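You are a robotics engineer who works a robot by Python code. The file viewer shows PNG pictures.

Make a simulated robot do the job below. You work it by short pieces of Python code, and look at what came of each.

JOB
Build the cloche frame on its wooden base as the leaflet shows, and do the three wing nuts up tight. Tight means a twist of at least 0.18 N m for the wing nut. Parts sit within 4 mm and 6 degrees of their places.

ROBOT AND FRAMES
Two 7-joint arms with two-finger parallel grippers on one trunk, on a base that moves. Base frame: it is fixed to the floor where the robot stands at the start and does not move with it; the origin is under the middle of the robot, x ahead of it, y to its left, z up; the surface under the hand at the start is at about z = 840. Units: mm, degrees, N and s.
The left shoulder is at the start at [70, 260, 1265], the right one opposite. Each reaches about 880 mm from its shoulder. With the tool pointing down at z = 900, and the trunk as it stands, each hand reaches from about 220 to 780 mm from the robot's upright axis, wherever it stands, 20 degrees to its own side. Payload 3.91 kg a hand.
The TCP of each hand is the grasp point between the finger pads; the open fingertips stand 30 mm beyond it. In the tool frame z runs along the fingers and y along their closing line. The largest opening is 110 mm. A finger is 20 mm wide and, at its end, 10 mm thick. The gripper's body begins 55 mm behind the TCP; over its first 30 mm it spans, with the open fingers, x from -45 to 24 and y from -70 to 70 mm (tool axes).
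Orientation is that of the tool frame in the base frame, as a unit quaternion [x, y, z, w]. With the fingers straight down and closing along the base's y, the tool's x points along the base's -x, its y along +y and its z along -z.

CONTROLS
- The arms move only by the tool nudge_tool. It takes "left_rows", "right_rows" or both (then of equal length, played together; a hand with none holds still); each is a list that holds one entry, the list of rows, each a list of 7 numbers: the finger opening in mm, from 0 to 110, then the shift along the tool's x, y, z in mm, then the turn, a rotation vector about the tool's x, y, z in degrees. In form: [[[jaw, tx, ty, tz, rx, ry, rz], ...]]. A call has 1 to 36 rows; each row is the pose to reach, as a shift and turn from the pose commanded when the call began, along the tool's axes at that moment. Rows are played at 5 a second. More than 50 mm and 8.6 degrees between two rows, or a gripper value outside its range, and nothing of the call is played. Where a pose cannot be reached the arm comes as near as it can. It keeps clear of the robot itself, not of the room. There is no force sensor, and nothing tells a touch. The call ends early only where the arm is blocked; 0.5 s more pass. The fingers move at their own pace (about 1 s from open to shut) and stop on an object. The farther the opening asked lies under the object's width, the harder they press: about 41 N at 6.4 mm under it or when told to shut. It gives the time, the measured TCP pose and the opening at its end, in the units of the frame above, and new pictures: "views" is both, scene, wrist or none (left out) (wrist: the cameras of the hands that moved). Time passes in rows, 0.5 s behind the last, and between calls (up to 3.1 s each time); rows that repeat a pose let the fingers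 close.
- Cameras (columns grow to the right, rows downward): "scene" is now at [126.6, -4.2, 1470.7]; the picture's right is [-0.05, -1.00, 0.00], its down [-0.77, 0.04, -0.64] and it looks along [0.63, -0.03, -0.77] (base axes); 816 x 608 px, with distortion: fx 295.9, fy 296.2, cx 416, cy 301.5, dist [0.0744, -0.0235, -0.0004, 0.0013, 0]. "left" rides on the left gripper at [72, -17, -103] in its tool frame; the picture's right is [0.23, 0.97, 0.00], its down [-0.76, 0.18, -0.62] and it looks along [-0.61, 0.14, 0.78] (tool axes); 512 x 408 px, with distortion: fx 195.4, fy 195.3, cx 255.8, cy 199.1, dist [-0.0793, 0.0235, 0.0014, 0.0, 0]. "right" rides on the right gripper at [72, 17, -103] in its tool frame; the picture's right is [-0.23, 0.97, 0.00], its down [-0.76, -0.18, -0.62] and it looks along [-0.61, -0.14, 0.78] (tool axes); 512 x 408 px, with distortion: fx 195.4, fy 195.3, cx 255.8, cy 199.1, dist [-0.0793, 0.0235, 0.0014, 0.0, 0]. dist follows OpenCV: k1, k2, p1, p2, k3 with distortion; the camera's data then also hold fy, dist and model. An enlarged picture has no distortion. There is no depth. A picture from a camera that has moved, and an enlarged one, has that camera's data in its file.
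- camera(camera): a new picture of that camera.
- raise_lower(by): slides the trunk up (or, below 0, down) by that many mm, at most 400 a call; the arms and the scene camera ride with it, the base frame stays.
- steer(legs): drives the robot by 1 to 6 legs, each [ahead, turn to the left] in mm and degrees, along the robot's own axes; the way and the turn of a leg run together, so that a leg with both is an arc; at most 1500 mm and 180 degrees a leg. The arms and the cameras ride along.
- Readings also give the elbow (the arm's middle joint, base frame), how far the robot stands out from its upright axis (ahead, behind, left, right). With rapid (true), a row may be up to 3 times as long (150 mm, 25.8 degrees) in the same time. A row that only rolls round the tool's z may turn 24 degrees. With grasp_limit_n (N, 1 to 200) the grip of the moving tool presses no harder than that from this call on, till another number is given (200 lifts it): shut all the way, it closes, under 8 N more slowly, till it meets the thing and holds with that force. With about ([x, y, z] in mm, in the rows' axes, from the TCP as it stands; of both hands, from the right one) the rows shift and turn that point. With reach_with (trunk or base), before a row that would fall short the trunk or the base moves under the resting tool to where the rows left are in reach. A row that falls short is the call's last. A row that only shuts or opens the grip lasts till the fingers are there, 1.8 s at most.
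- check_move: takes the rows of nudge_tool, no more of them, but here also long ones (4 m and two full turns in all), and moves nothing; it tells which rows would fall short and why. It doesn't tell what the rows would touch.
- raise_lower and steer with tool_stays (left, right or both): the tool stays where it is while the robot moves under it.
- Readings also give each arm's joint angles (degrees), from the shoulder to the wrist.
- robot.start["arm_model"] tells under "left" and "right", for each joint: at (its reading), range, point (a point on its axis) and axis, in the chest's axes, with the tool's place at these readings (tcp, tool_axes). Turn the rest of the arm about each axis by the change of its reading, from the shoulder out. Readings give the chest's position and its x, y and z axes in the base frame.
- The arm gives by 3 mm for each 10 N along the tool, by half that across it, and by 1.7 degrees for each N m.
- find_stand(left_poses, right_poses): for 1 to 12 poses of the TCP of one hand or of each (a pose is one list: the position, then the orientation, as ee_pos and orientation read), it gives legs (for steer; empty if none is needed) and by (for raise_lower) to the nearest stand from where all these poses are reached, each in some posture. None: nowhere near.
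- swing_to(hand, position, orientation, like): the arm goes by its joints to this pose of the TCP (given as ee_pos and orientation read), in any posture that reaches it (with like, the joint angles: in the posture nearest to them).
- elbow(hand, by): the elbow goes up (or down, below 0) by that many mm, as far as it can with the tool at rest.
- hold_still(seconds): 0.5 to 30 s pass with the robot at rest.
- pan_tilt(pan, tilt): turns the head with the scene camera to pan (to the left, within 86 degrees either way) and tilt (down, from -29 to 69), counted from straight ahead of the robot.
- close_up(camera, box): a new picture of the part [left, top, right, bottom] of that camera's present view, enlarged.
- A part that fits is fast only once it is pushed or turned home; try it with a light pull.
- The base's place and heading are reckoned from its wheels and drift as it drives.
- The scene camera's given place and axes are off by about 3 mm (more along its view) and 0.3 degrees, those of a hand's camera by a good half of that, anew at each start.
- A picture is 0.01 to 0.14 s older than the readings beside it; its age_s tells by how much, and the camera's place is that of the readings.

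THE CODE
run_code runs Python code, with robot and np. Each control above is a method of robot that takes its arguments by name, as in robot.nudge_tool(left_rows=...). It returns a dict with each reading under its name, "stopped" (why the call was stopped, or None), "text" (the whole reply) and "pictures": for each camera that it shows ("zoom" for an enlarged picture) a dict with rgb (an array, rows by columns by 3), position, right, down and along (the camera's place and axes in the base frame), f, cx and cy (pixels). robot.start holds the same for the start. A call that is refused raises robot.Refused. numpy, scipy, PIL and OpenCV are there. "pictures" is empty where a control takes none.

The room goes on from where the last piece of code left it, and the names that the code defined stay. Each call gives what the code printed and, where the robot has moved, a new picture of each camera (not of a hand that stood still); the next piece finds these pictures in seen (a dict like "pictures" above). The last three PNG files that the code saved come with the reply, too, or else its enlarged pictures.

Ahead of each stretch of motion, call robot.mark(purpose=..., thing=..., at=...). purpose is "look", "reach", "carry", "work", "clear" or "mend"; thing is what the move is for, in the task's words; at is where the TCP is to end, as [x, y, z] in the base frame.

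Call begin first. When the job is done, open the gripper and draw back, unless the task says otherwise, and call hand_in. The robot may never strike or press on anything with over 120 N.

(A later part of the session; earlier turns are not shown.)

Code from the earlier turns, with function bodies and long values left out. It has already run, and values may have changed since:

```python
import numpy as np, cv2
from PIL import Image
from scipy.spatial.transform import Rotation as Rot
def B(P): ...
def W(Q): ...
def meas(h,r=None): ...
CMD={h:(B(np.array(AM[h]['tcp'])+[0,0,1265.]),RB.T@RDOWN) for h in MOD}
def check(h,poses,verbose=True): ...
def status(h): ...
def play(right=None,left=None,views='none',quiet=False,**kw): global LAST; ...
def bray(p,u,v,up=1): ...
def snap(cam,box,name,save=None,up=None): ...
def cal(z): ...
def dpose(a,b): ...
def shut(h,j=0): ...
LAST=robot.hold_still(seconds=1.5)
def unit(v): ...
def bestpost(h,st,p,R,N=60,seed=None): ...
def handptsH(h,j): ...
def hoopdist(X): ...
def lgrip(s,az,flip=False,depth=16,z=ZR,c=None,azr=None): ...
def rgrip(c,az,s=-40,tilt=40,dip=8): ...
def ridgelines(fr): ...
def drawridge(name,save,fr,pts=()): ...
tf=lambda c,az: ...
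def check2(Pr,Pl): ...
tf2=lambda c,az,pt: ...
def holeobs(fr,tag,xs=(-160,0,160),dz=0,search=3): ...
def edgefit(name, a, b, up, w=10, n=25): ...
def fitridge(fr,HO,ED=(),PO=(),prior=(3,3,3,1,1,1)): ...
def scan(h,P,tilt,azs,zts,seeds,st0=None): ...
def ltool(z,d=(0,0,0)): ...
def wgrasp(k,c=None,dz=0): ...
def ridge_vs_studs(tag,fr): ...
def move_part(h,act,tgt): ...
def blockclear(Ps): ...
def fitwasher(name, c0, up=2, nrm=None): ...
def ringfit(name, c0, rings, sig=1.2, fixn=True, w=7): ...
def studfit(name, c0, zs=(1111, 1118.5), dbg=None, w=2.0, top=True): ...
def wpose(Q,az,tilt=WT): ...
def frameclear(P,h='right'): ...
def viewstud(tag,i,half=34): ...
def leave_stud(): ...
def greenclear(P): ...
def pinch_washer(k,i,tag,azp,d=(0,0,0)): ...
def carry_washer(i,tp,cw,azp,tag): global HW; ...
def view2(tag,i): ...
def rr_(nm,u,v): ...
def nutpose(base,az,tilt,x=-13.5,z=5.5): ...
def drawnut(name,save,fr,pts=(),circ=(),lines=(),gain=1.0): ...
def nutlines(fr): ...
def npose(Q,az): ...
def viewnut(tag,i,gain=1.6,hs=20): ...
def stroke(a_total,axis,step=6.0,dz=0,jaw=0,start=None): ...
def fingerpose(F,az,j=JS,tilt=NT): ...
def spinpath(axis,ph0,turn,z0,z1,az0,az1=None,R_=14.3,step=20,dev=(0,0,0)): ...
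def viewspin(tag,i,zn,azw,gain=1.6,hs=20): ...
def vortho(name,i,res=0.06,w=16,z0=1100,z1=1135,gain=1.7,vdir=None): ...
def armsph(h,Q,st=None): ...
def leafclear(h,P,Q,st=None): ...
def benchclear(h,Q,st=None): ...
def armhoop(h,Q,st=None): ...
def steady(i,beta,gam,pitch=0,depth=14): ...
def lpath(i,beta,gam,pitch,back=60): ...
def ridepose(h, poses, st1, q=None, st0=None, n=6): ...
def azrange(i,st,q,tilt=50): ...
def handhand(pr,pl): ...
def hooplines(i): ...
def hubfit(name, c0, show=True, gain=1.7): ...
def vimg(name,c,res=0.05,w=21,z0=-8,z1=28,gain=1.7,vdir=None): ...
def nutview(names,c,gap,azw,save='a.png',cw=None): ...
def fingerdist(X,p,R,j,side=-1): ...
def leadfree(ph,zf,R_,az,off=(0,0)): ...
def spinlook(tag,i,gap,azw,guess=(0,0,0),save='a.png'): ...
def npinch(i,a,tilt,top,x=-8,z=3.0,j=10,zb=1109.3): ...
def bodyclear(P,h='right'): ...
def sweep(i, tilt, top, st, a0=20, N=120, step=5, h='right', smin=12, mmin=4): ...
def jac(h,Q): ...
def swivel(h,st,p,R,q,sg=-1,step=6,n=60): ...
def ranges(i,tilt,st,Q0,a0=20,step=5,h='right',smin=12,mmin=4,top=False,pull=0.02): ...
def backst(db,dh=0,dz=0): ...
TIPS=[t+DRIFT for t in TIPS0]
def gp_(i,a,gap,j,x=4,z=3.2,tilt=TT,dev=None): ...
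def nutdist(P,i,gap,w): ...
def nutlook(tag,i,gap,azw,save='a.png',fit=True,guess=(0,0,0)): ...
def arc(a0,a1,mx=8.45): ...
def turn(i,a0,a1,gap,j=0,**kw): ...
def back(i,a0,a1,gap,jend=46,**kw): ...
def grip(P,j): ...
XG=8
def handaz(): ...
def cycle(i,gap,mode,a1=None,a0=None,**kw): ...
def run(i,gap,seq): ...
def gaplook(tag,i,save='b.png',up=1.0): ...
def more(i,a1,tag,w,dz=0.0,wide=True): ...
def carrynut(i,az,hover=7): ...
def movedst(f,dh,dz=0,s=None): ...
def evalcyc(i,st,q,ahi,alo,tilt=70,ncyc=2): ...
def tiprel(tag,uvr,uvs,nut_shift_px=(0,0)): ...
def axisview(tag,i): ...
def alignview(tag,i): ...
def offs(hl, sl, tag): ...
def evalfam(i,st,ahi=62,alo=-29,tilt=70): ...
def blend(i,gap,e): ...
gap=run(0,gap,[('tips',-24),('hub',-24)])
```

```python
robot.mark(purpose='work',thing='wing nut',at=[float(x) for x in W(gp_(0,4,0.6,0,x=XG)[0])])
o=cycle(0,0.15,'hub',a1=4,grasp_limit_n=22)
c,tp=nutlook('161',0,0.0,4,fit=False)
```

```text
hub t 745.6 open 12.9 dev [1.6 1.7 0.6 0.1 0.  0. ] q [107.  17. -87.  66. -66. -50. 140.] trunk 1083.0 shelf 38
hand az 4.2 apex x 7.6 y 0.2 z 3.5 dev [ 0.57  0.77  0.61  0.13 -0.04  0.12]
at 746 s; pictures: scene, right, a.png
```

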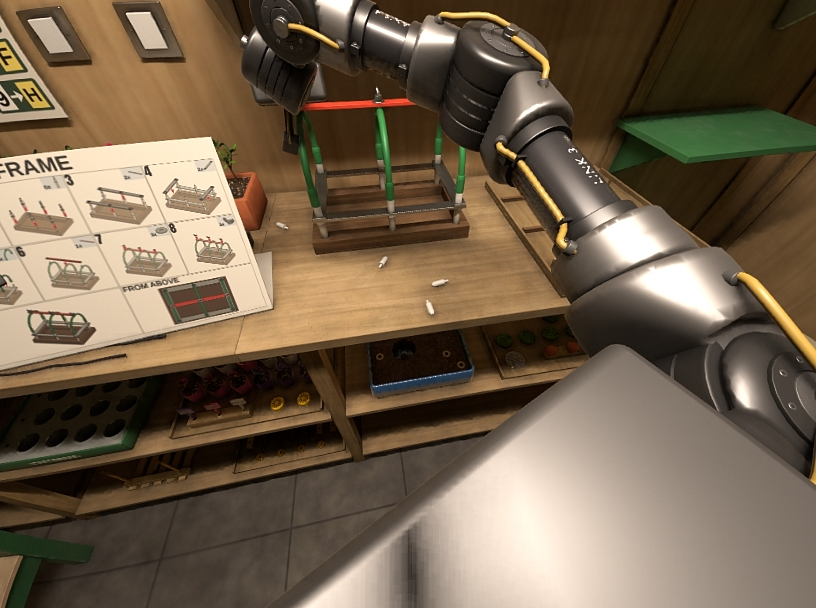

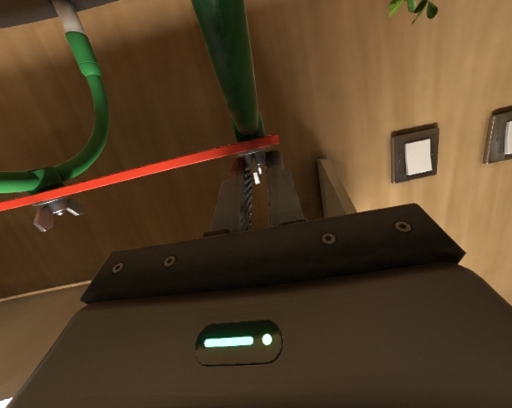

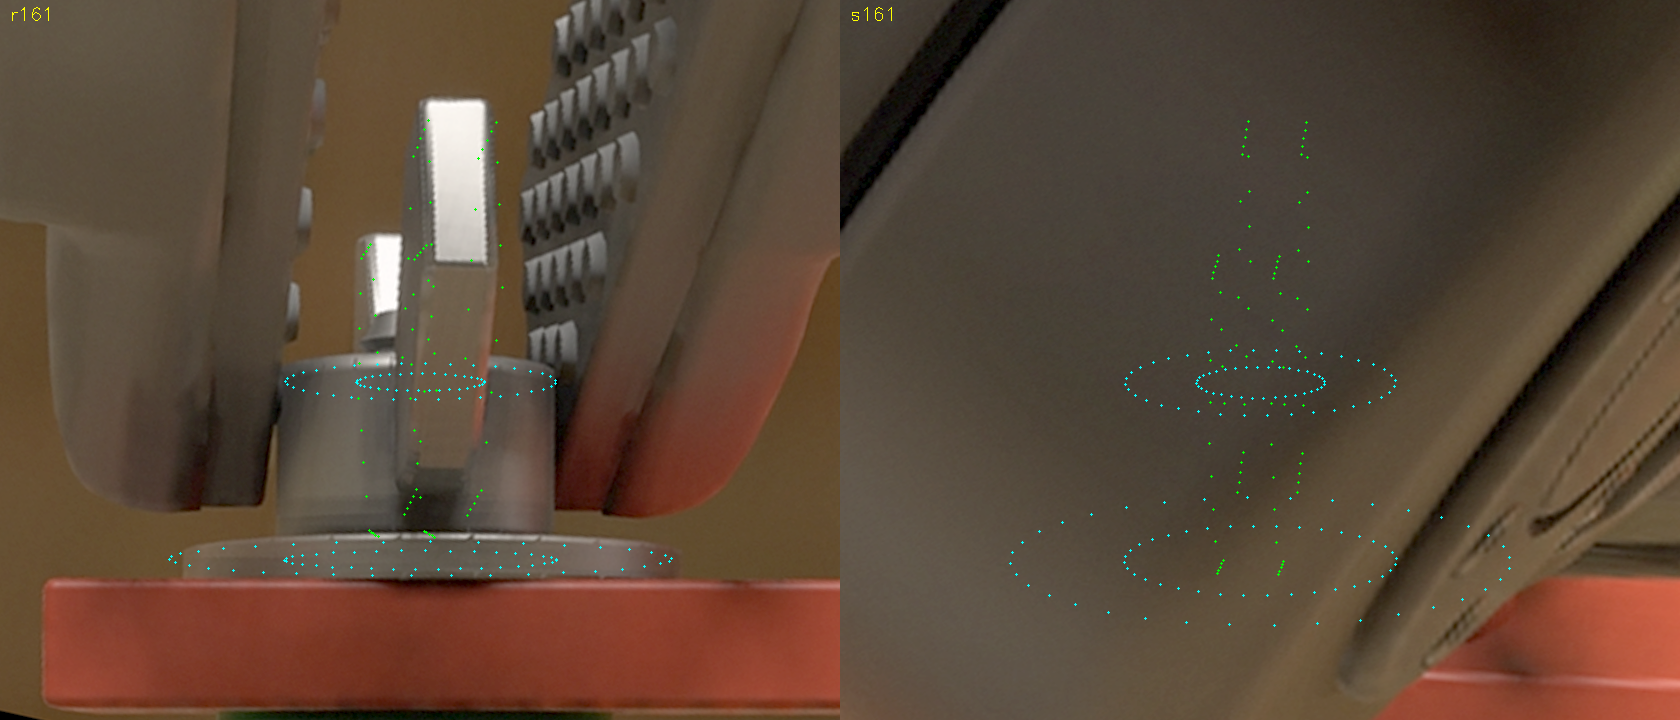

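```python
more(0,-24,'162',-24,wide=False)
```

```text
right t 747.4 at [ 745.06  757.8  1132.9 ] meas-cmd [2.28 0.98 1.11] [ 0.35  0.44 -0.02] open 12.9 
   q [106.7  -9.1 -84.6  15.9 -67.2 -60.6 137.6] shelf 82 trunk 1083.0 stopped None
hand az -24.0 apex x 8.6 y -0.0 z 4.1 dev [ 1.69  0.34  1.43  0.32  0.33 -0.01]
at 747 s; pictures: scene, right, a.png
```

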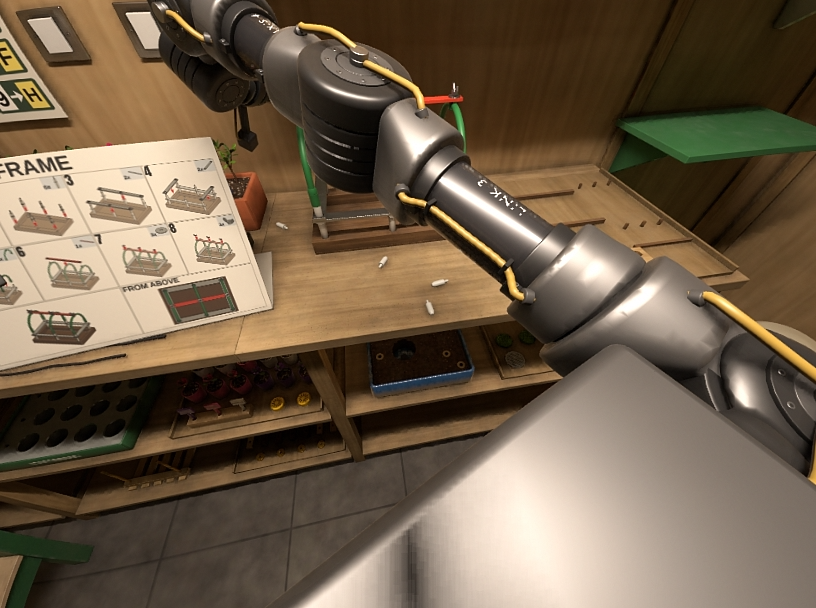

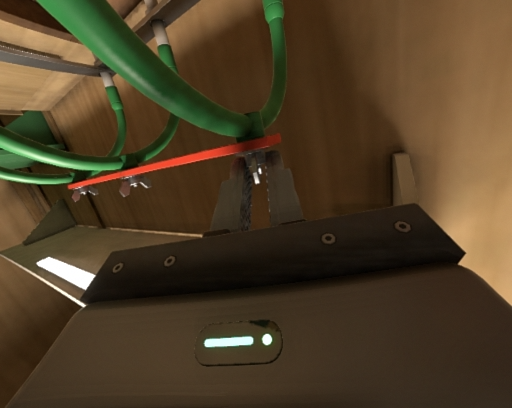

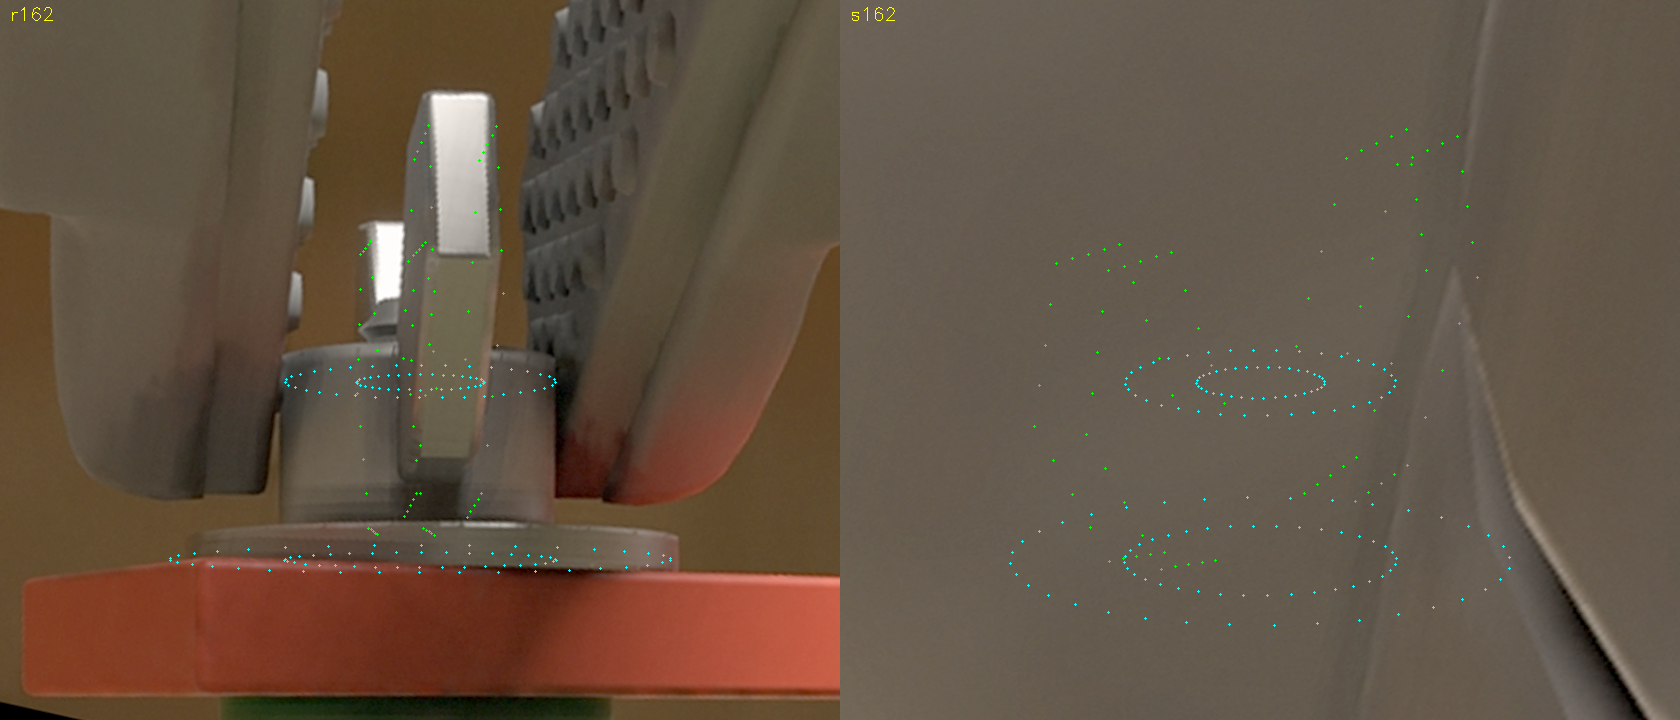

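```python
robot.mark(purpose='work',thing='wing nut',at=[float(x) for x in W(gp_(0,20,0.6,0,x=XG)[0])])
o=cycle(0,0.0,'tips',a1=20,grasp_limit_n=18)
c,tp=nutlook('163',0,0.0,110,fit=False); status('right')
```

```text
tips t 753.6 open 36.7 dev [ 1.   0.8  0.9  0.1 -0.2 -0.1] q [107.  27. -89.  76. -50. -38. 125.] trunk 1086.5 shelf 38
hand az 19.9 apex x 8.0 y -0.0 z 4.0 dev [ 0.97  0.72  1.02  0.07 -0.13 -0.13]
right t 753.6 at [ 743.38  745.11 1132.7 ] meas-cmd [1.04 0.85 0.87] [ 0.14 -0.17 -0.09] open 36.7 
   q [106.9  27.2 -89.   75.8 -50.2 -38.1 124.9] shelf 84 trunk 1086.5 stopped None
at 754 s; pictures: scene, right, a.png
```

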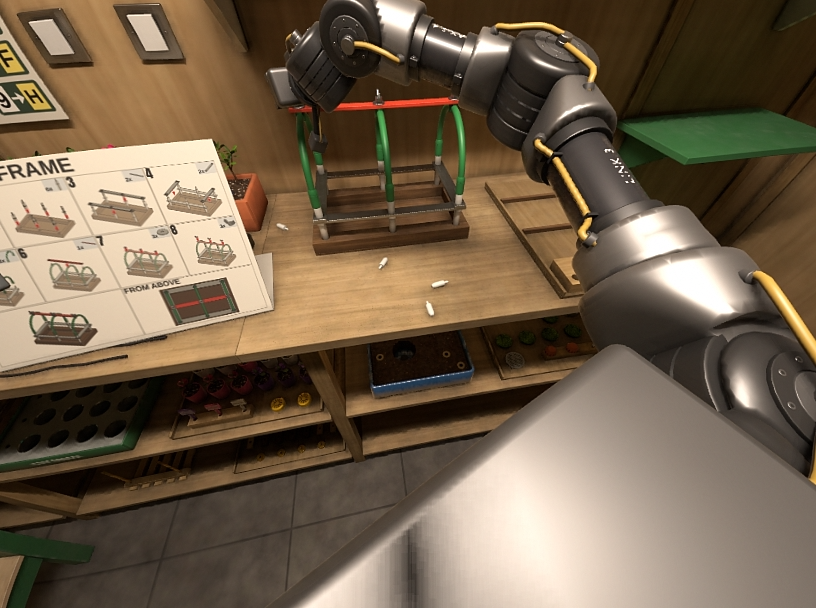

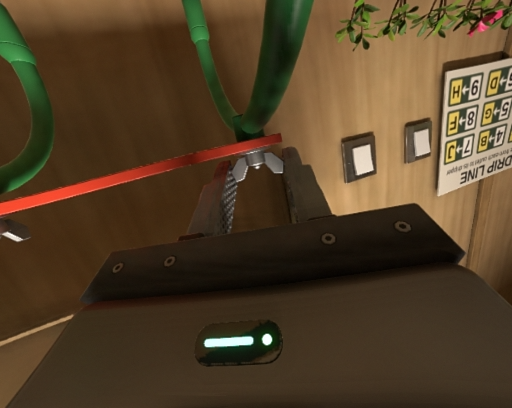

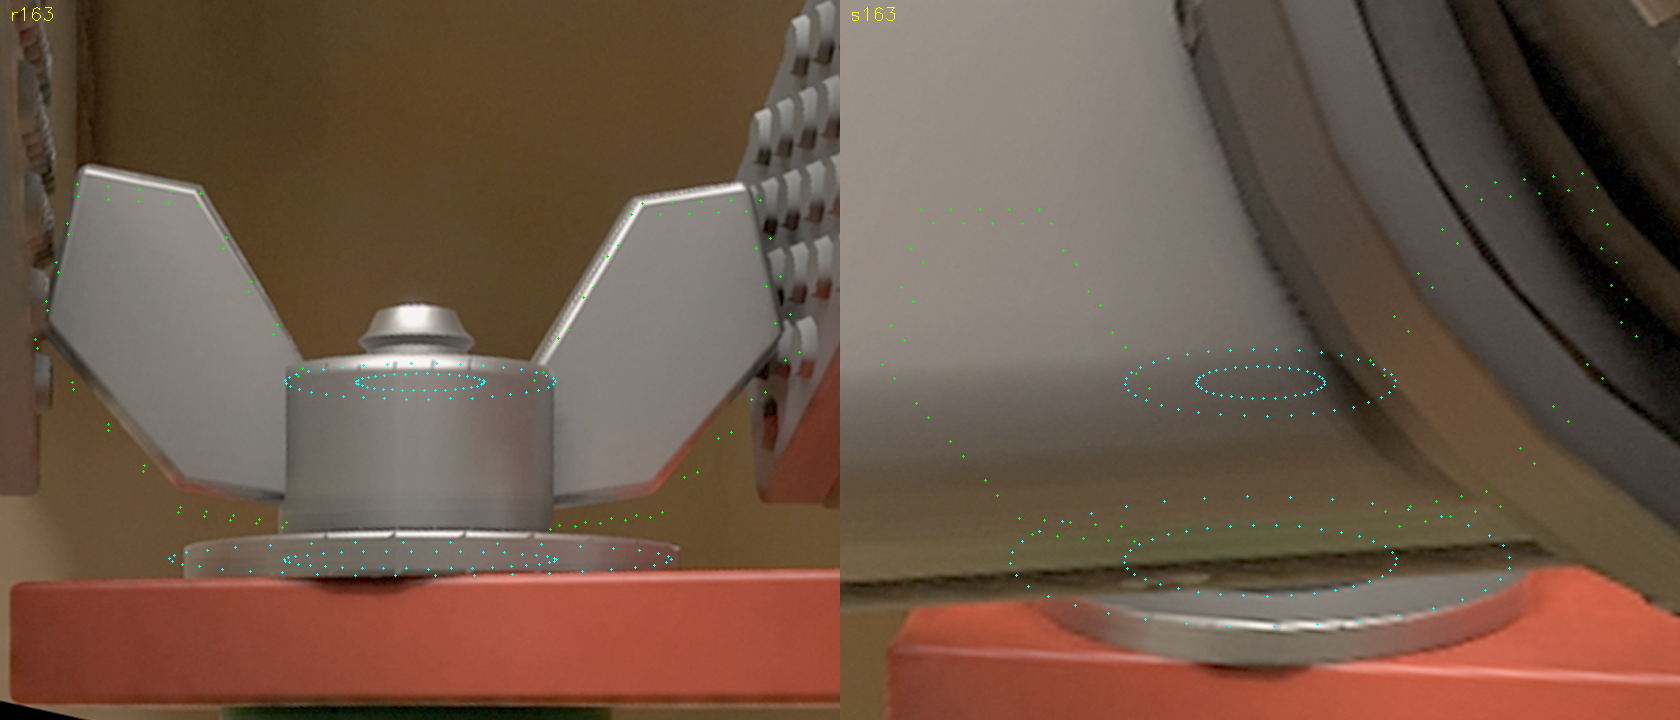

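```python
more(0,1,'164',91,wide=False)
```

```text
right t 755.3 at [ 741.56  750.31 1132.  ] meas-cmd [0.22 0.6  0.17] [ 0.26  0.09 -0.09] open 35.4 
   q [107.4  14.7 -87.8  62.7 -68.3 -51.  143.1] shelf 90 trunk 1086.5 stopped None
hand az 0.9 apex x 7.1 y -0.5 z 3.9 dev [ 0.14  0.17  1.07  0.24  0.03 -0.2 ]
at 755 s; pictures: scene, right, a.png
```

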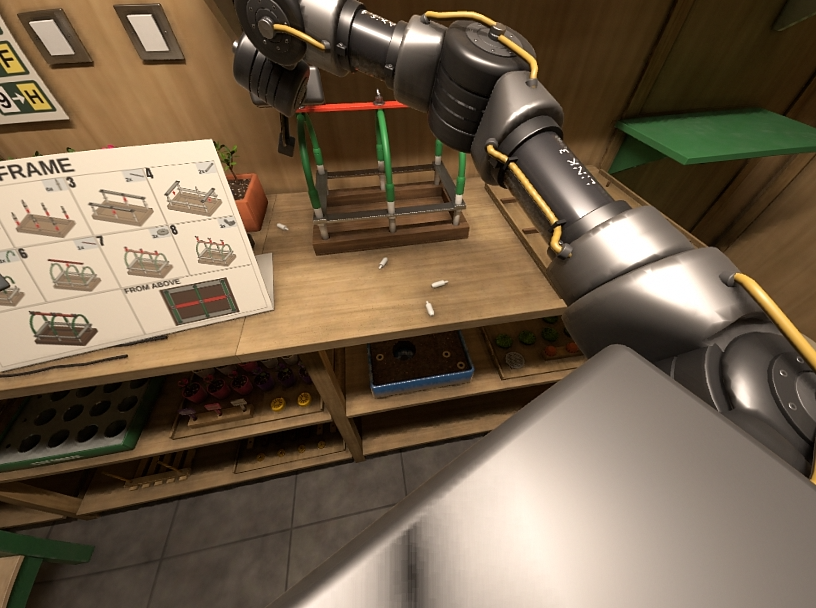

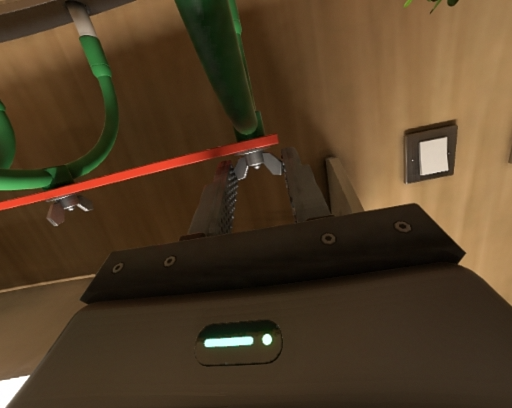

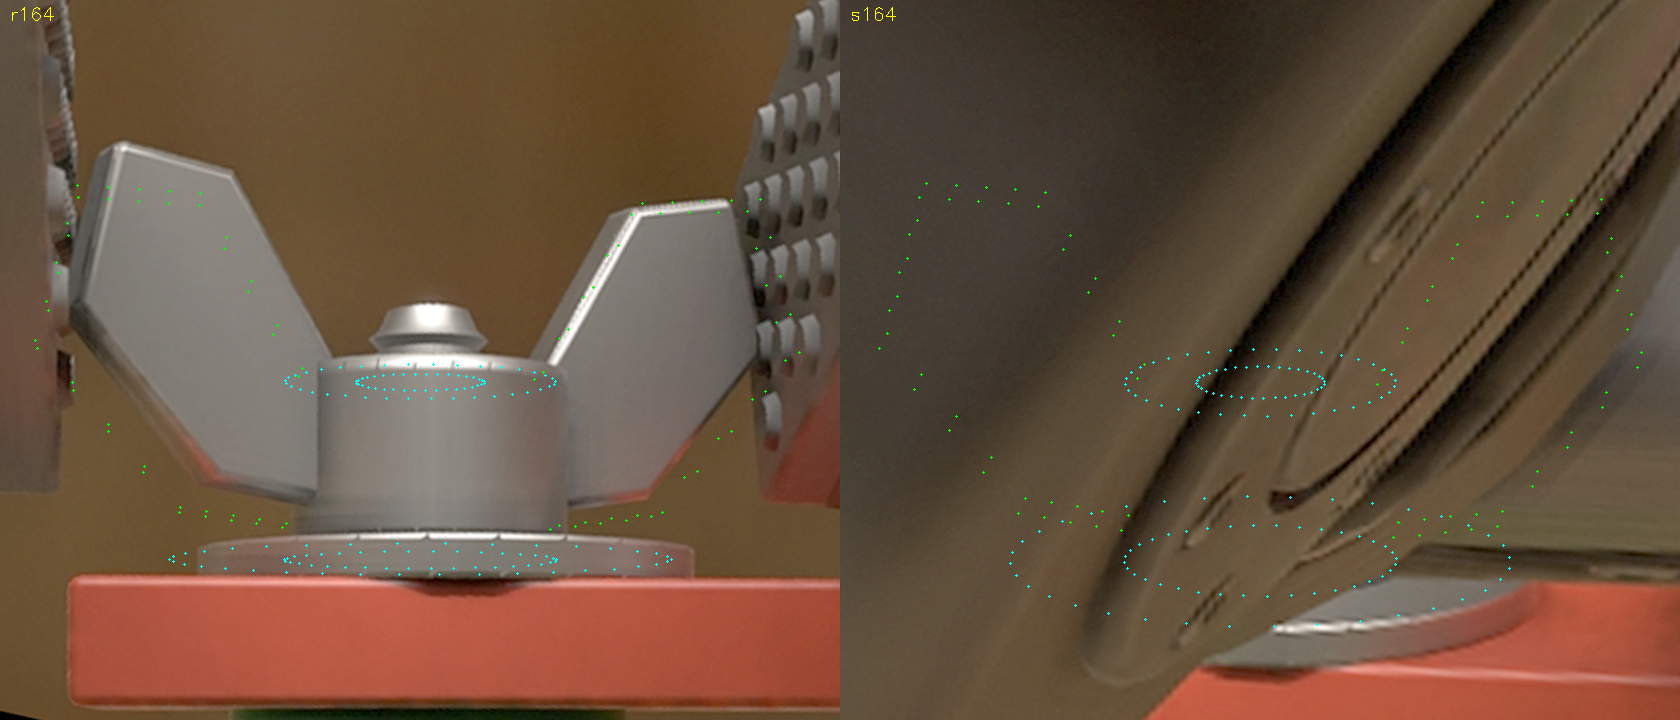

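```python
c0=np.r_[TIPS[0][:2],1109.3]+[0,-0.5,0.8]
nutview(['r164','r163'],c0,0.0,112,'a.png')
for a,x in((50,11),(50,12)):
    Bk=[gp_(0,aa,0.6,46,x=8+(x-8)*min(1,k/4)) for k,aa in enumerate(arc(1,a))]
    print(nutdist(Bk,0,0,112).round(1),frameclear(Bk),bodyclear(Bk).round())
```

```text
[4.4 4.  4.  4.  4.4 5.2 5.5] [5, 6, 7, 8, 9, 9, 9] [46. 43. 36. 29. 21. 19. 19.]
[4.4 4.  4.  4.  4.4 5.2 5.5] [5, 6, 7, 9, 10, 9, 9] [46. 42. 36. 29. 20. 19. 19.]
at 755 s; pictures: a.png
```

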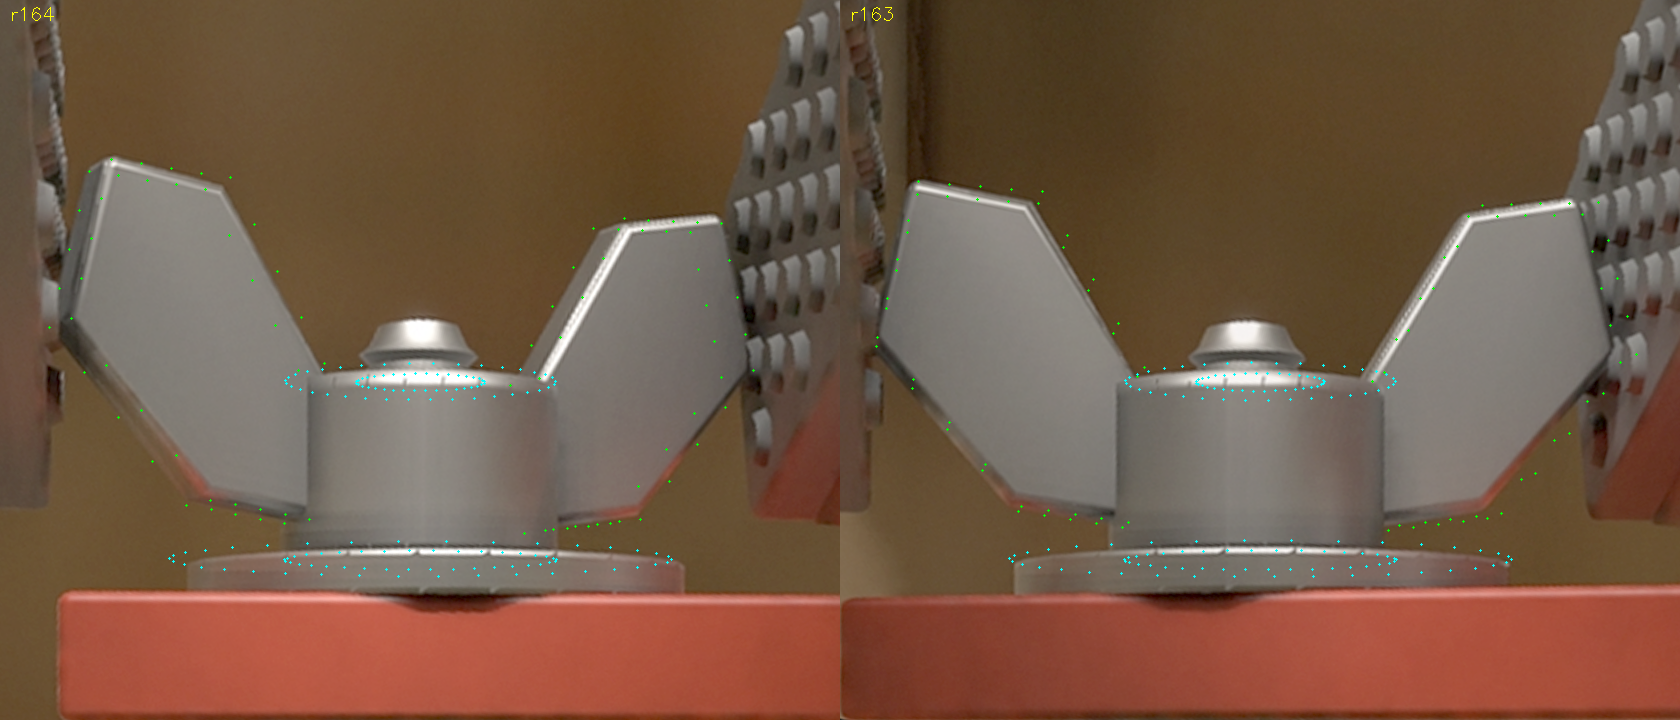

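```python
Bk=[gp_(0,aa,0.6,46,x=8+3*min(1,k/4)) for k,aa in enumerate(arc(1,50))]; Bk[-1]=(Bk[-1][0],Bk[-1][1],41)
S1=[gp_(0,aa,0.6,0,x=11) for aa in(47,42.5,38,36)]
P=shut('right',46)+Bk+grip(Bk,0)+S1; check('right',P)
robot.mark(purpose='work',thing='wing nut',at=[float(x) for x in W(P[-1][0])])
play(right=P,grasp_limit_n=22)
c,tp=nutlook('165',0,0.0,108,fit=False,guess=(0,-0.3,0.6))
```

```text
right 13 rows | every row is in reach | sim err 0.0 shelf min 57 at 8 q [105.  33. -87.  76. -39. -21. 109.]
right t 759.2 at [ 748.13  742.03 1132.6 ] meas-cmd [1.17 0.13 0.64] [ 0.21 -0.22  0.32] open 32.4 
   q [105.7  33.5 -89.3  75.5 -37.9 -19.9 109.3] shelf 71 trunk 1084.9 stopped None
hand az 36.4 apex x 10.7 y 0.0 z 3.9 dev [ 0.73  0.09  1.36  0.16 -0.23  0.4 ]
at 759 s; pictures: scene, right, a.png
```

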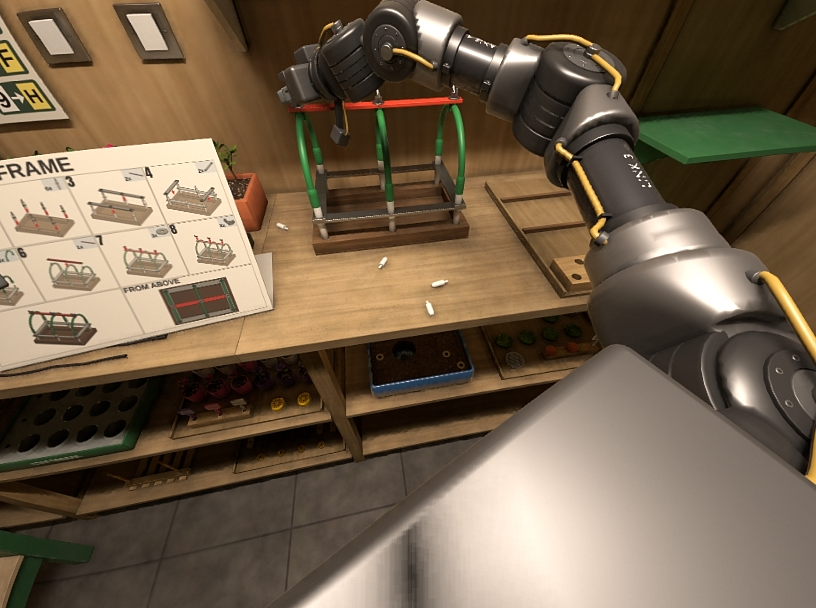

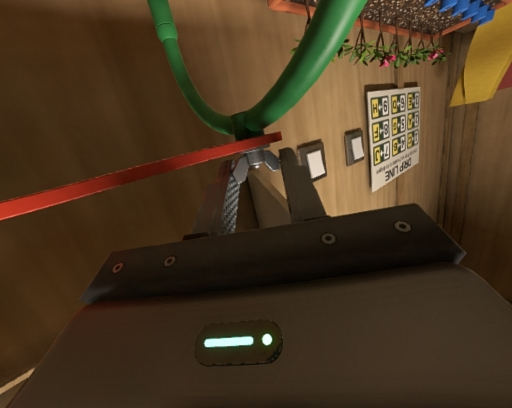

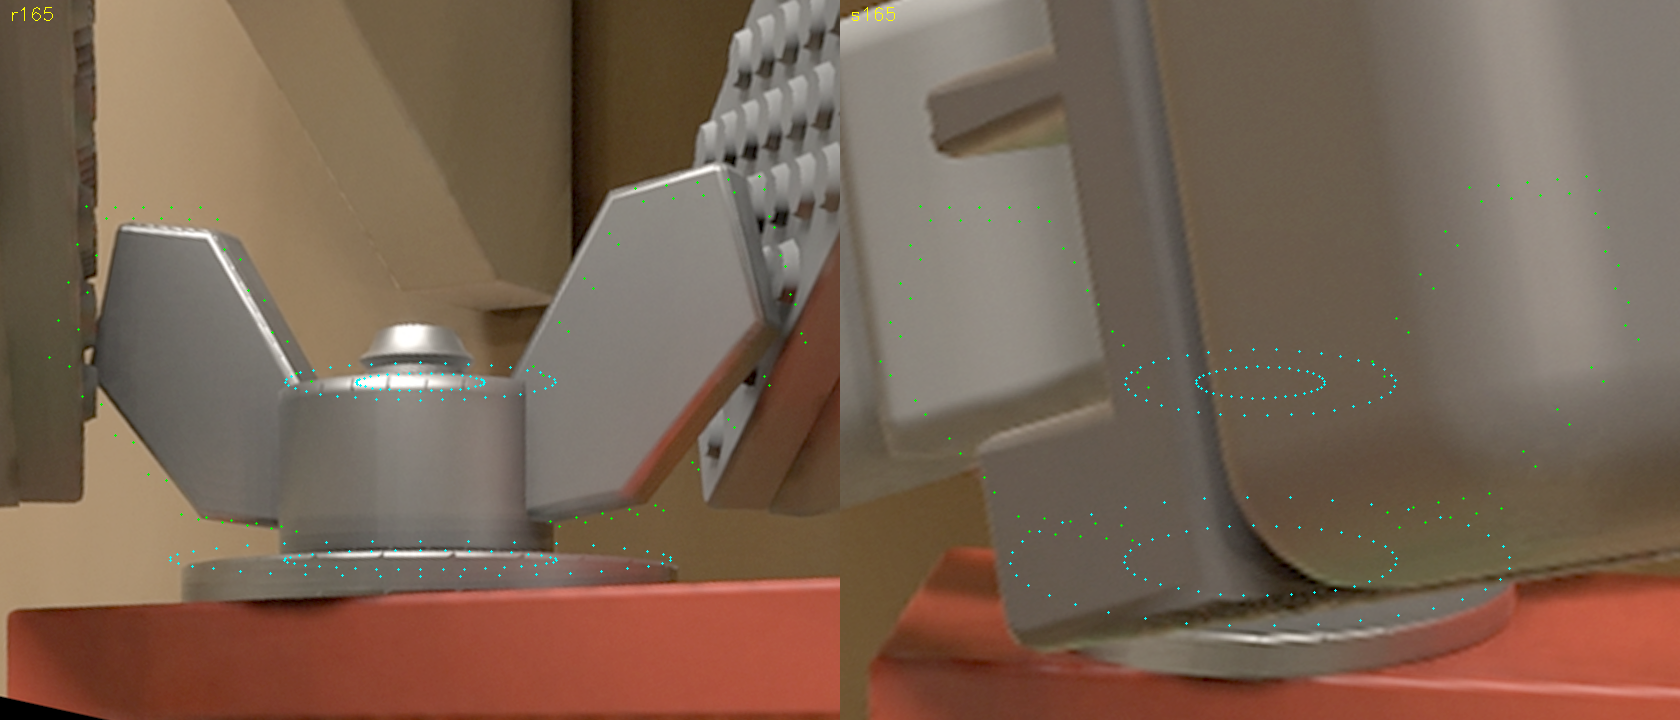

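```python
more(0,26,'166',88,wide=False)
```

```text
right t 760.3 at [ 746.58  743.79 1133.7 ] meas-cmd [ 0.86 -0.17  1.74] [ 0.2  -0.04  0.55] open 32.4 
   q [106.3  30.2 -88.9  76.2 -44.3 -31.2 117.8] shelf 79 trunk 1084.9 stopped None
hand az 26.7 apex x 10.2 y -0.9 z 4.6 dev [ 0.67 -0.65  1.51  0.19 -0.11  0.61]
at 760 s; pictures: scene, right, a.png
```

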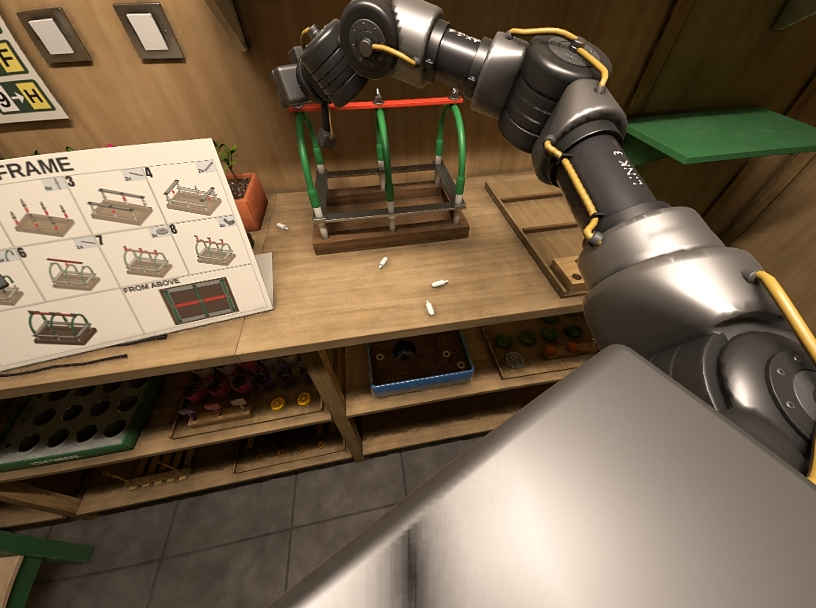

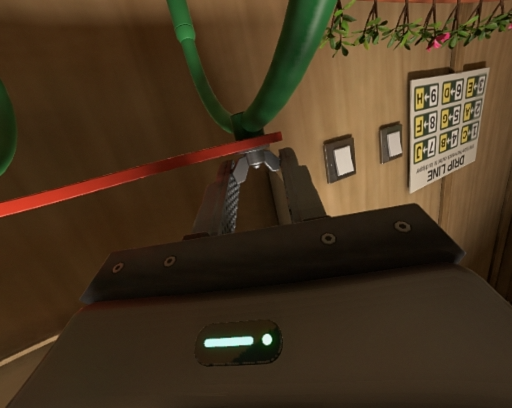

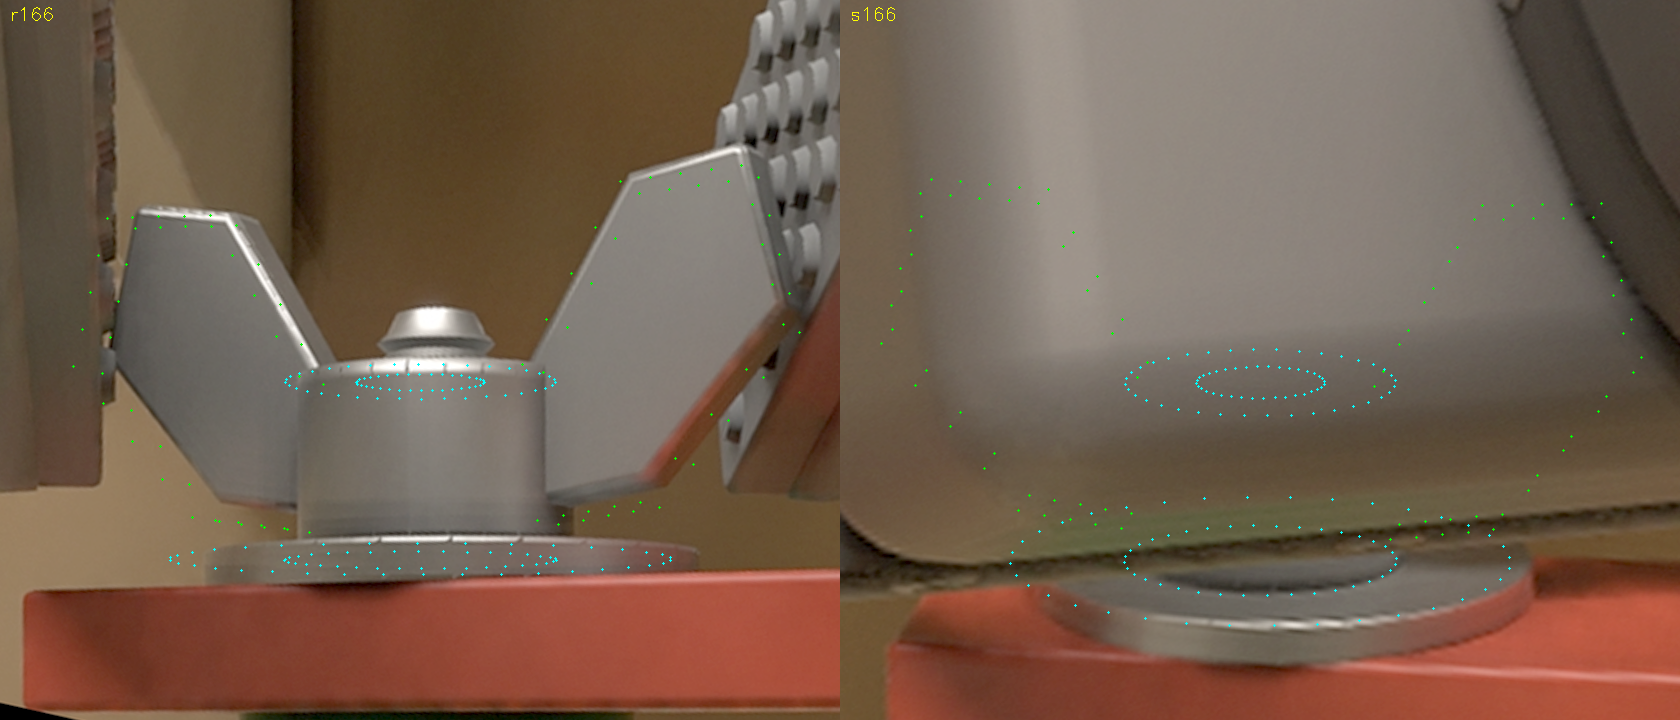

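```python
more(0,20,'167',80,wide=True)
```

```text
right t 761.4 at [ 745.48  745.51 1134.4 ] meas-cmd [0.32 0.22 2.44] [ 0.19 -0.25  0.48] open 32.4 
   q [106.6  27.3 -88.5  75.2 -49.2 -37.5 123.3] shelf 83 trunk 1084.9 stopped None
hand az 20.5 apex x 9.9 y -0.2 z 5.0 dev [-0.05 -0.06  1.81  0.17 -0.3   0.51]
at 762 s; pictures: scene, right, a.png, c.png
```

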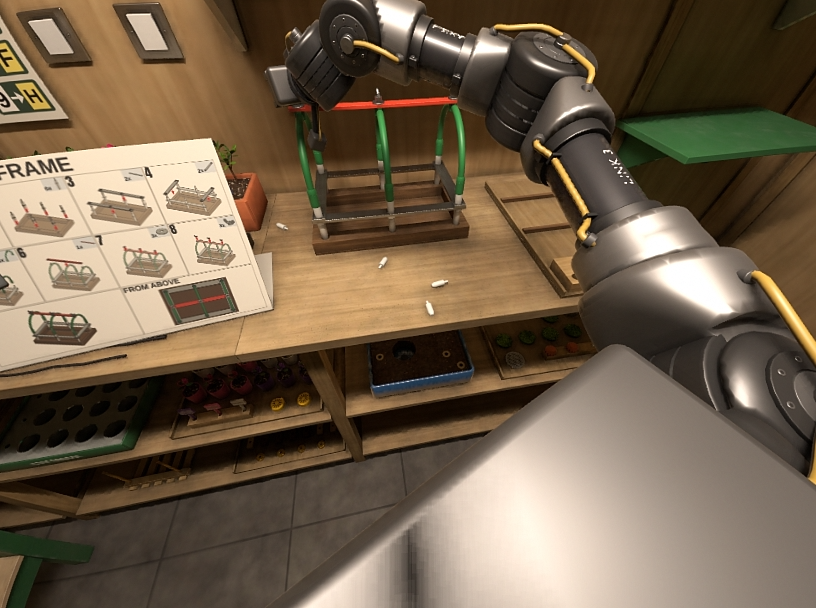

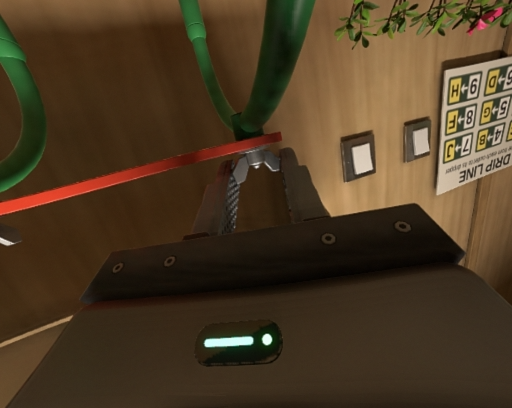

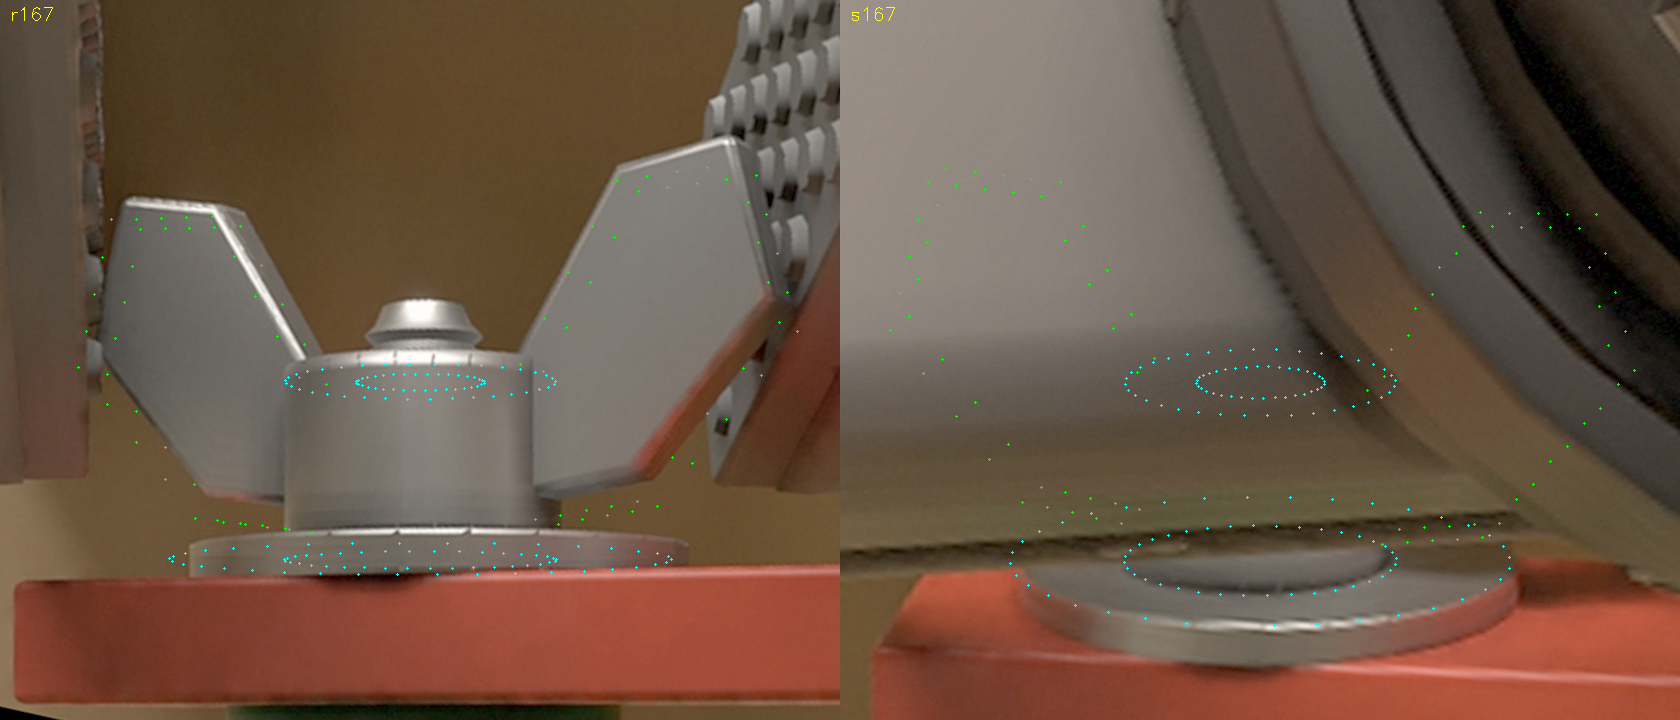

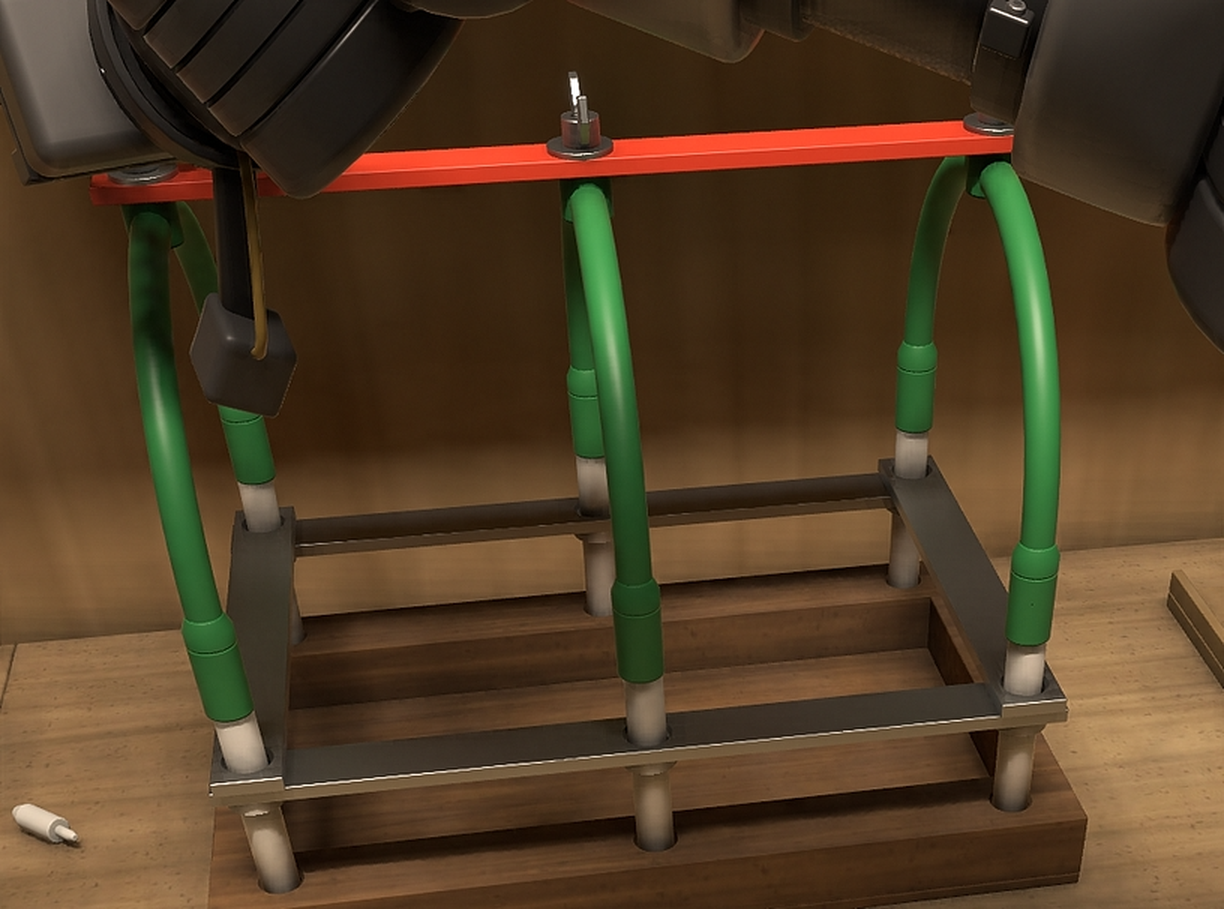

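```python
zA=snap('right',[300,0,512,200],'sbA'); zA2=snap('right',[0,0,300,240],'sbA2'); mA=meas('right'); qA=np.array(LAST['right_joint angles'])
robot.mark(purpose='clear',thing='wing nut',at=[float(x) for x in W(CMD['right'][0])])
play(right=shut('right',46),grasp_limit_n=200)
zB=snap('right',[300,0,512,200],'sbB'); zB2=snap('right',[0,0,300,240],'sbB2'); mB=meas('right')
print('reading change',dpose(mB,mA).round(2),np.array(LAST['right_joint angles'])-qA)
def flow(a,b,mask=None):
    ga=cv2.cvtColor(a['rgb'],cv2.COLOR_RGB2GRAY); gb=cv2.cvtColor(b['rgb'],cv2.COLOR_RGB2GRAY)
    f=lambda g:np.clip((g.astype(np.float32)-g.mean())/g.std()*45+128,0,255).astype(np.uint8)
    ga,gb=f(ga),f(gb); p=cv2.goodFeaturesToTrack(ga,200,0.03,14,mask=mask,blockSize=9)
    q,st,e=cv2.calcOpticalFlowPyrLK(ga,gb,p,None,winSize=(35,35),maxLevel=3); k=(st[:,0]==1)&(e[:,0]<14); return p[k,0],q[k,0]
p,q=flow(zA,zB); zc=cal(zA)
da=np.array([bray(zc,*x,zA['up'])[1] for x in p]); db=np.array([bray(zc,*x,zA['up'])[1] for x in q])
az=lambda d:np.degrees(np.arctan2(d[:,1],d[:,0])); el=lambda d:np.degrees(np.arcsin(d[:,2]/np.linalg.norm(d,axis=1)))
D=az(da)-az(db); 
for lo,hi in((0,35),(35,45),(45,55),(55,65),(65,90)):
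    k=(az(da)>=lo)&(az(da)<hi)
    if k.sum(): print(lo,hi,k.sum(),'camera yaw change %.2f'%np.median(D[k]),'pitch %.2f'%np.median((el(da)-el(db))[k]))
Image.fromarray(np.hstack([zA['rgb'],zB['rgb']])).save('a.png')
```

```text
right t 762.2 at [ 745.4   745.15 1134.1 ] meas-cmd [ 0.24 -0.14  2.14] [ 0.17 -0.26 -0.09] open 46.1 
   q [106.6  27.2 -88.4  75.2 -49.6 -38.  123.9] shelf 83 trunk 1084.9 stopped None
reading change [-0.08 -0.35 -0.3  -0.02 -0.01 -0.57] [ 0.  -0.1  0.1  0.  -0.4 -0.5  0.6]
0 35 13 camera yaw change -0.18 pitch -0.03
35 45 56 camera yaw change -0.22 pitch -0.03
45 55 73 camera yaw change -0.28 pitch -0.07
at 762 s; pictures: scene, right, a.png
```

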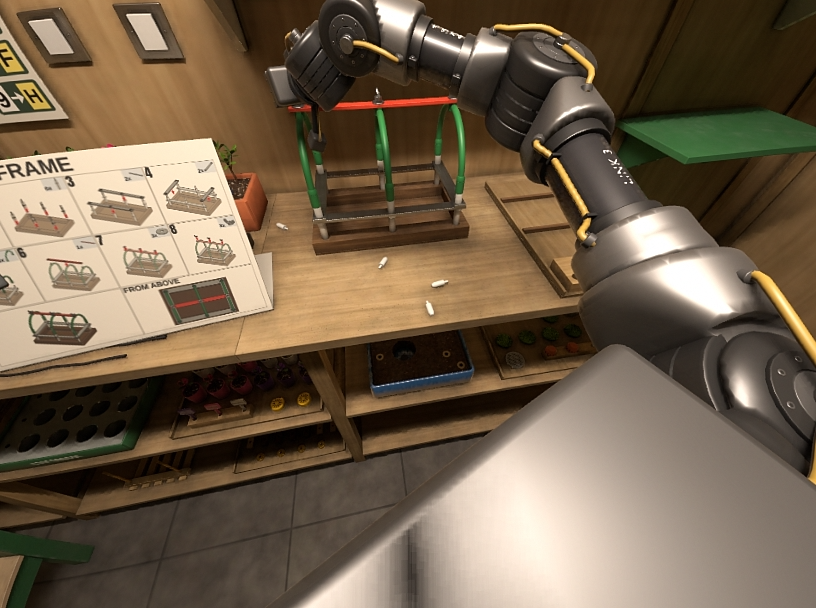

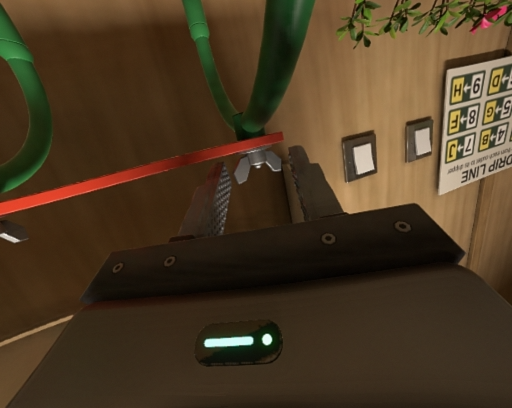

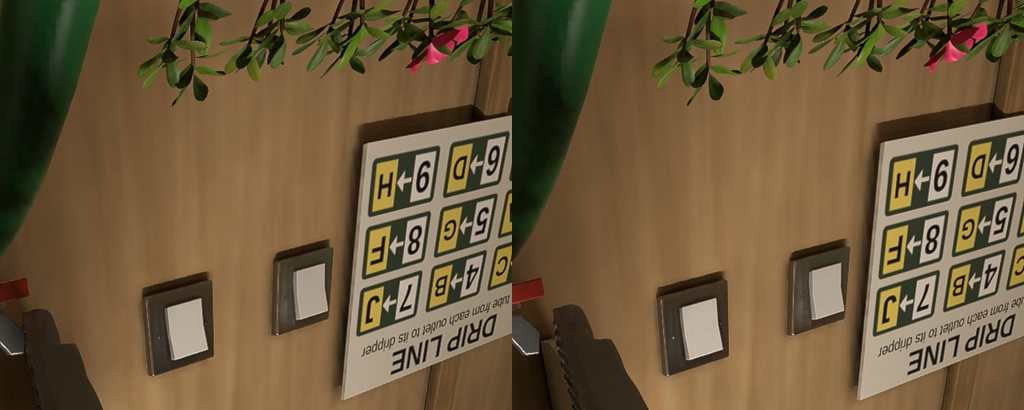

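```python
from scipy.optimize import least_squares
o=B(zc['position']); da=np.array([unit(bray(zc,*x,1)[1]) for x in p]); db=np.array([unit(bray(zc,*x,1)[1]) for x in q])
k=(p[:,1]>115)&(p[:,0]>130)
X=o+da[k]*((946-o[0])/da[k,0])[:,None]; tcp=mA[0]
def res(v):
    A=Rot.from_rotvec(np.radians(v[:3])).as_matrix(); o2=tcp+A@(o-tcp)+v[3:]; d=(X-o2)@A; d/=np.linalg.norm(d,axis=1)[:,None]
    return np.r_[np.degrees(d-db[k]).ravel()/0.02,v[3:]/0.5]
s=least_squares(res,np.zeros(6),loss='soft_l1'); print(k.sum(),s.x.round(2),np.abs(res(s.x)).mean(),'N m',abs(s.x[2])/1.7)
```

```text
88 [-0.   -0.   -0.38 -0.1  -0.56 -0.24] 0.11531817314974738 N m 0.22233224952004982
at 762 s; pictures: none, as the robot has not moved
```

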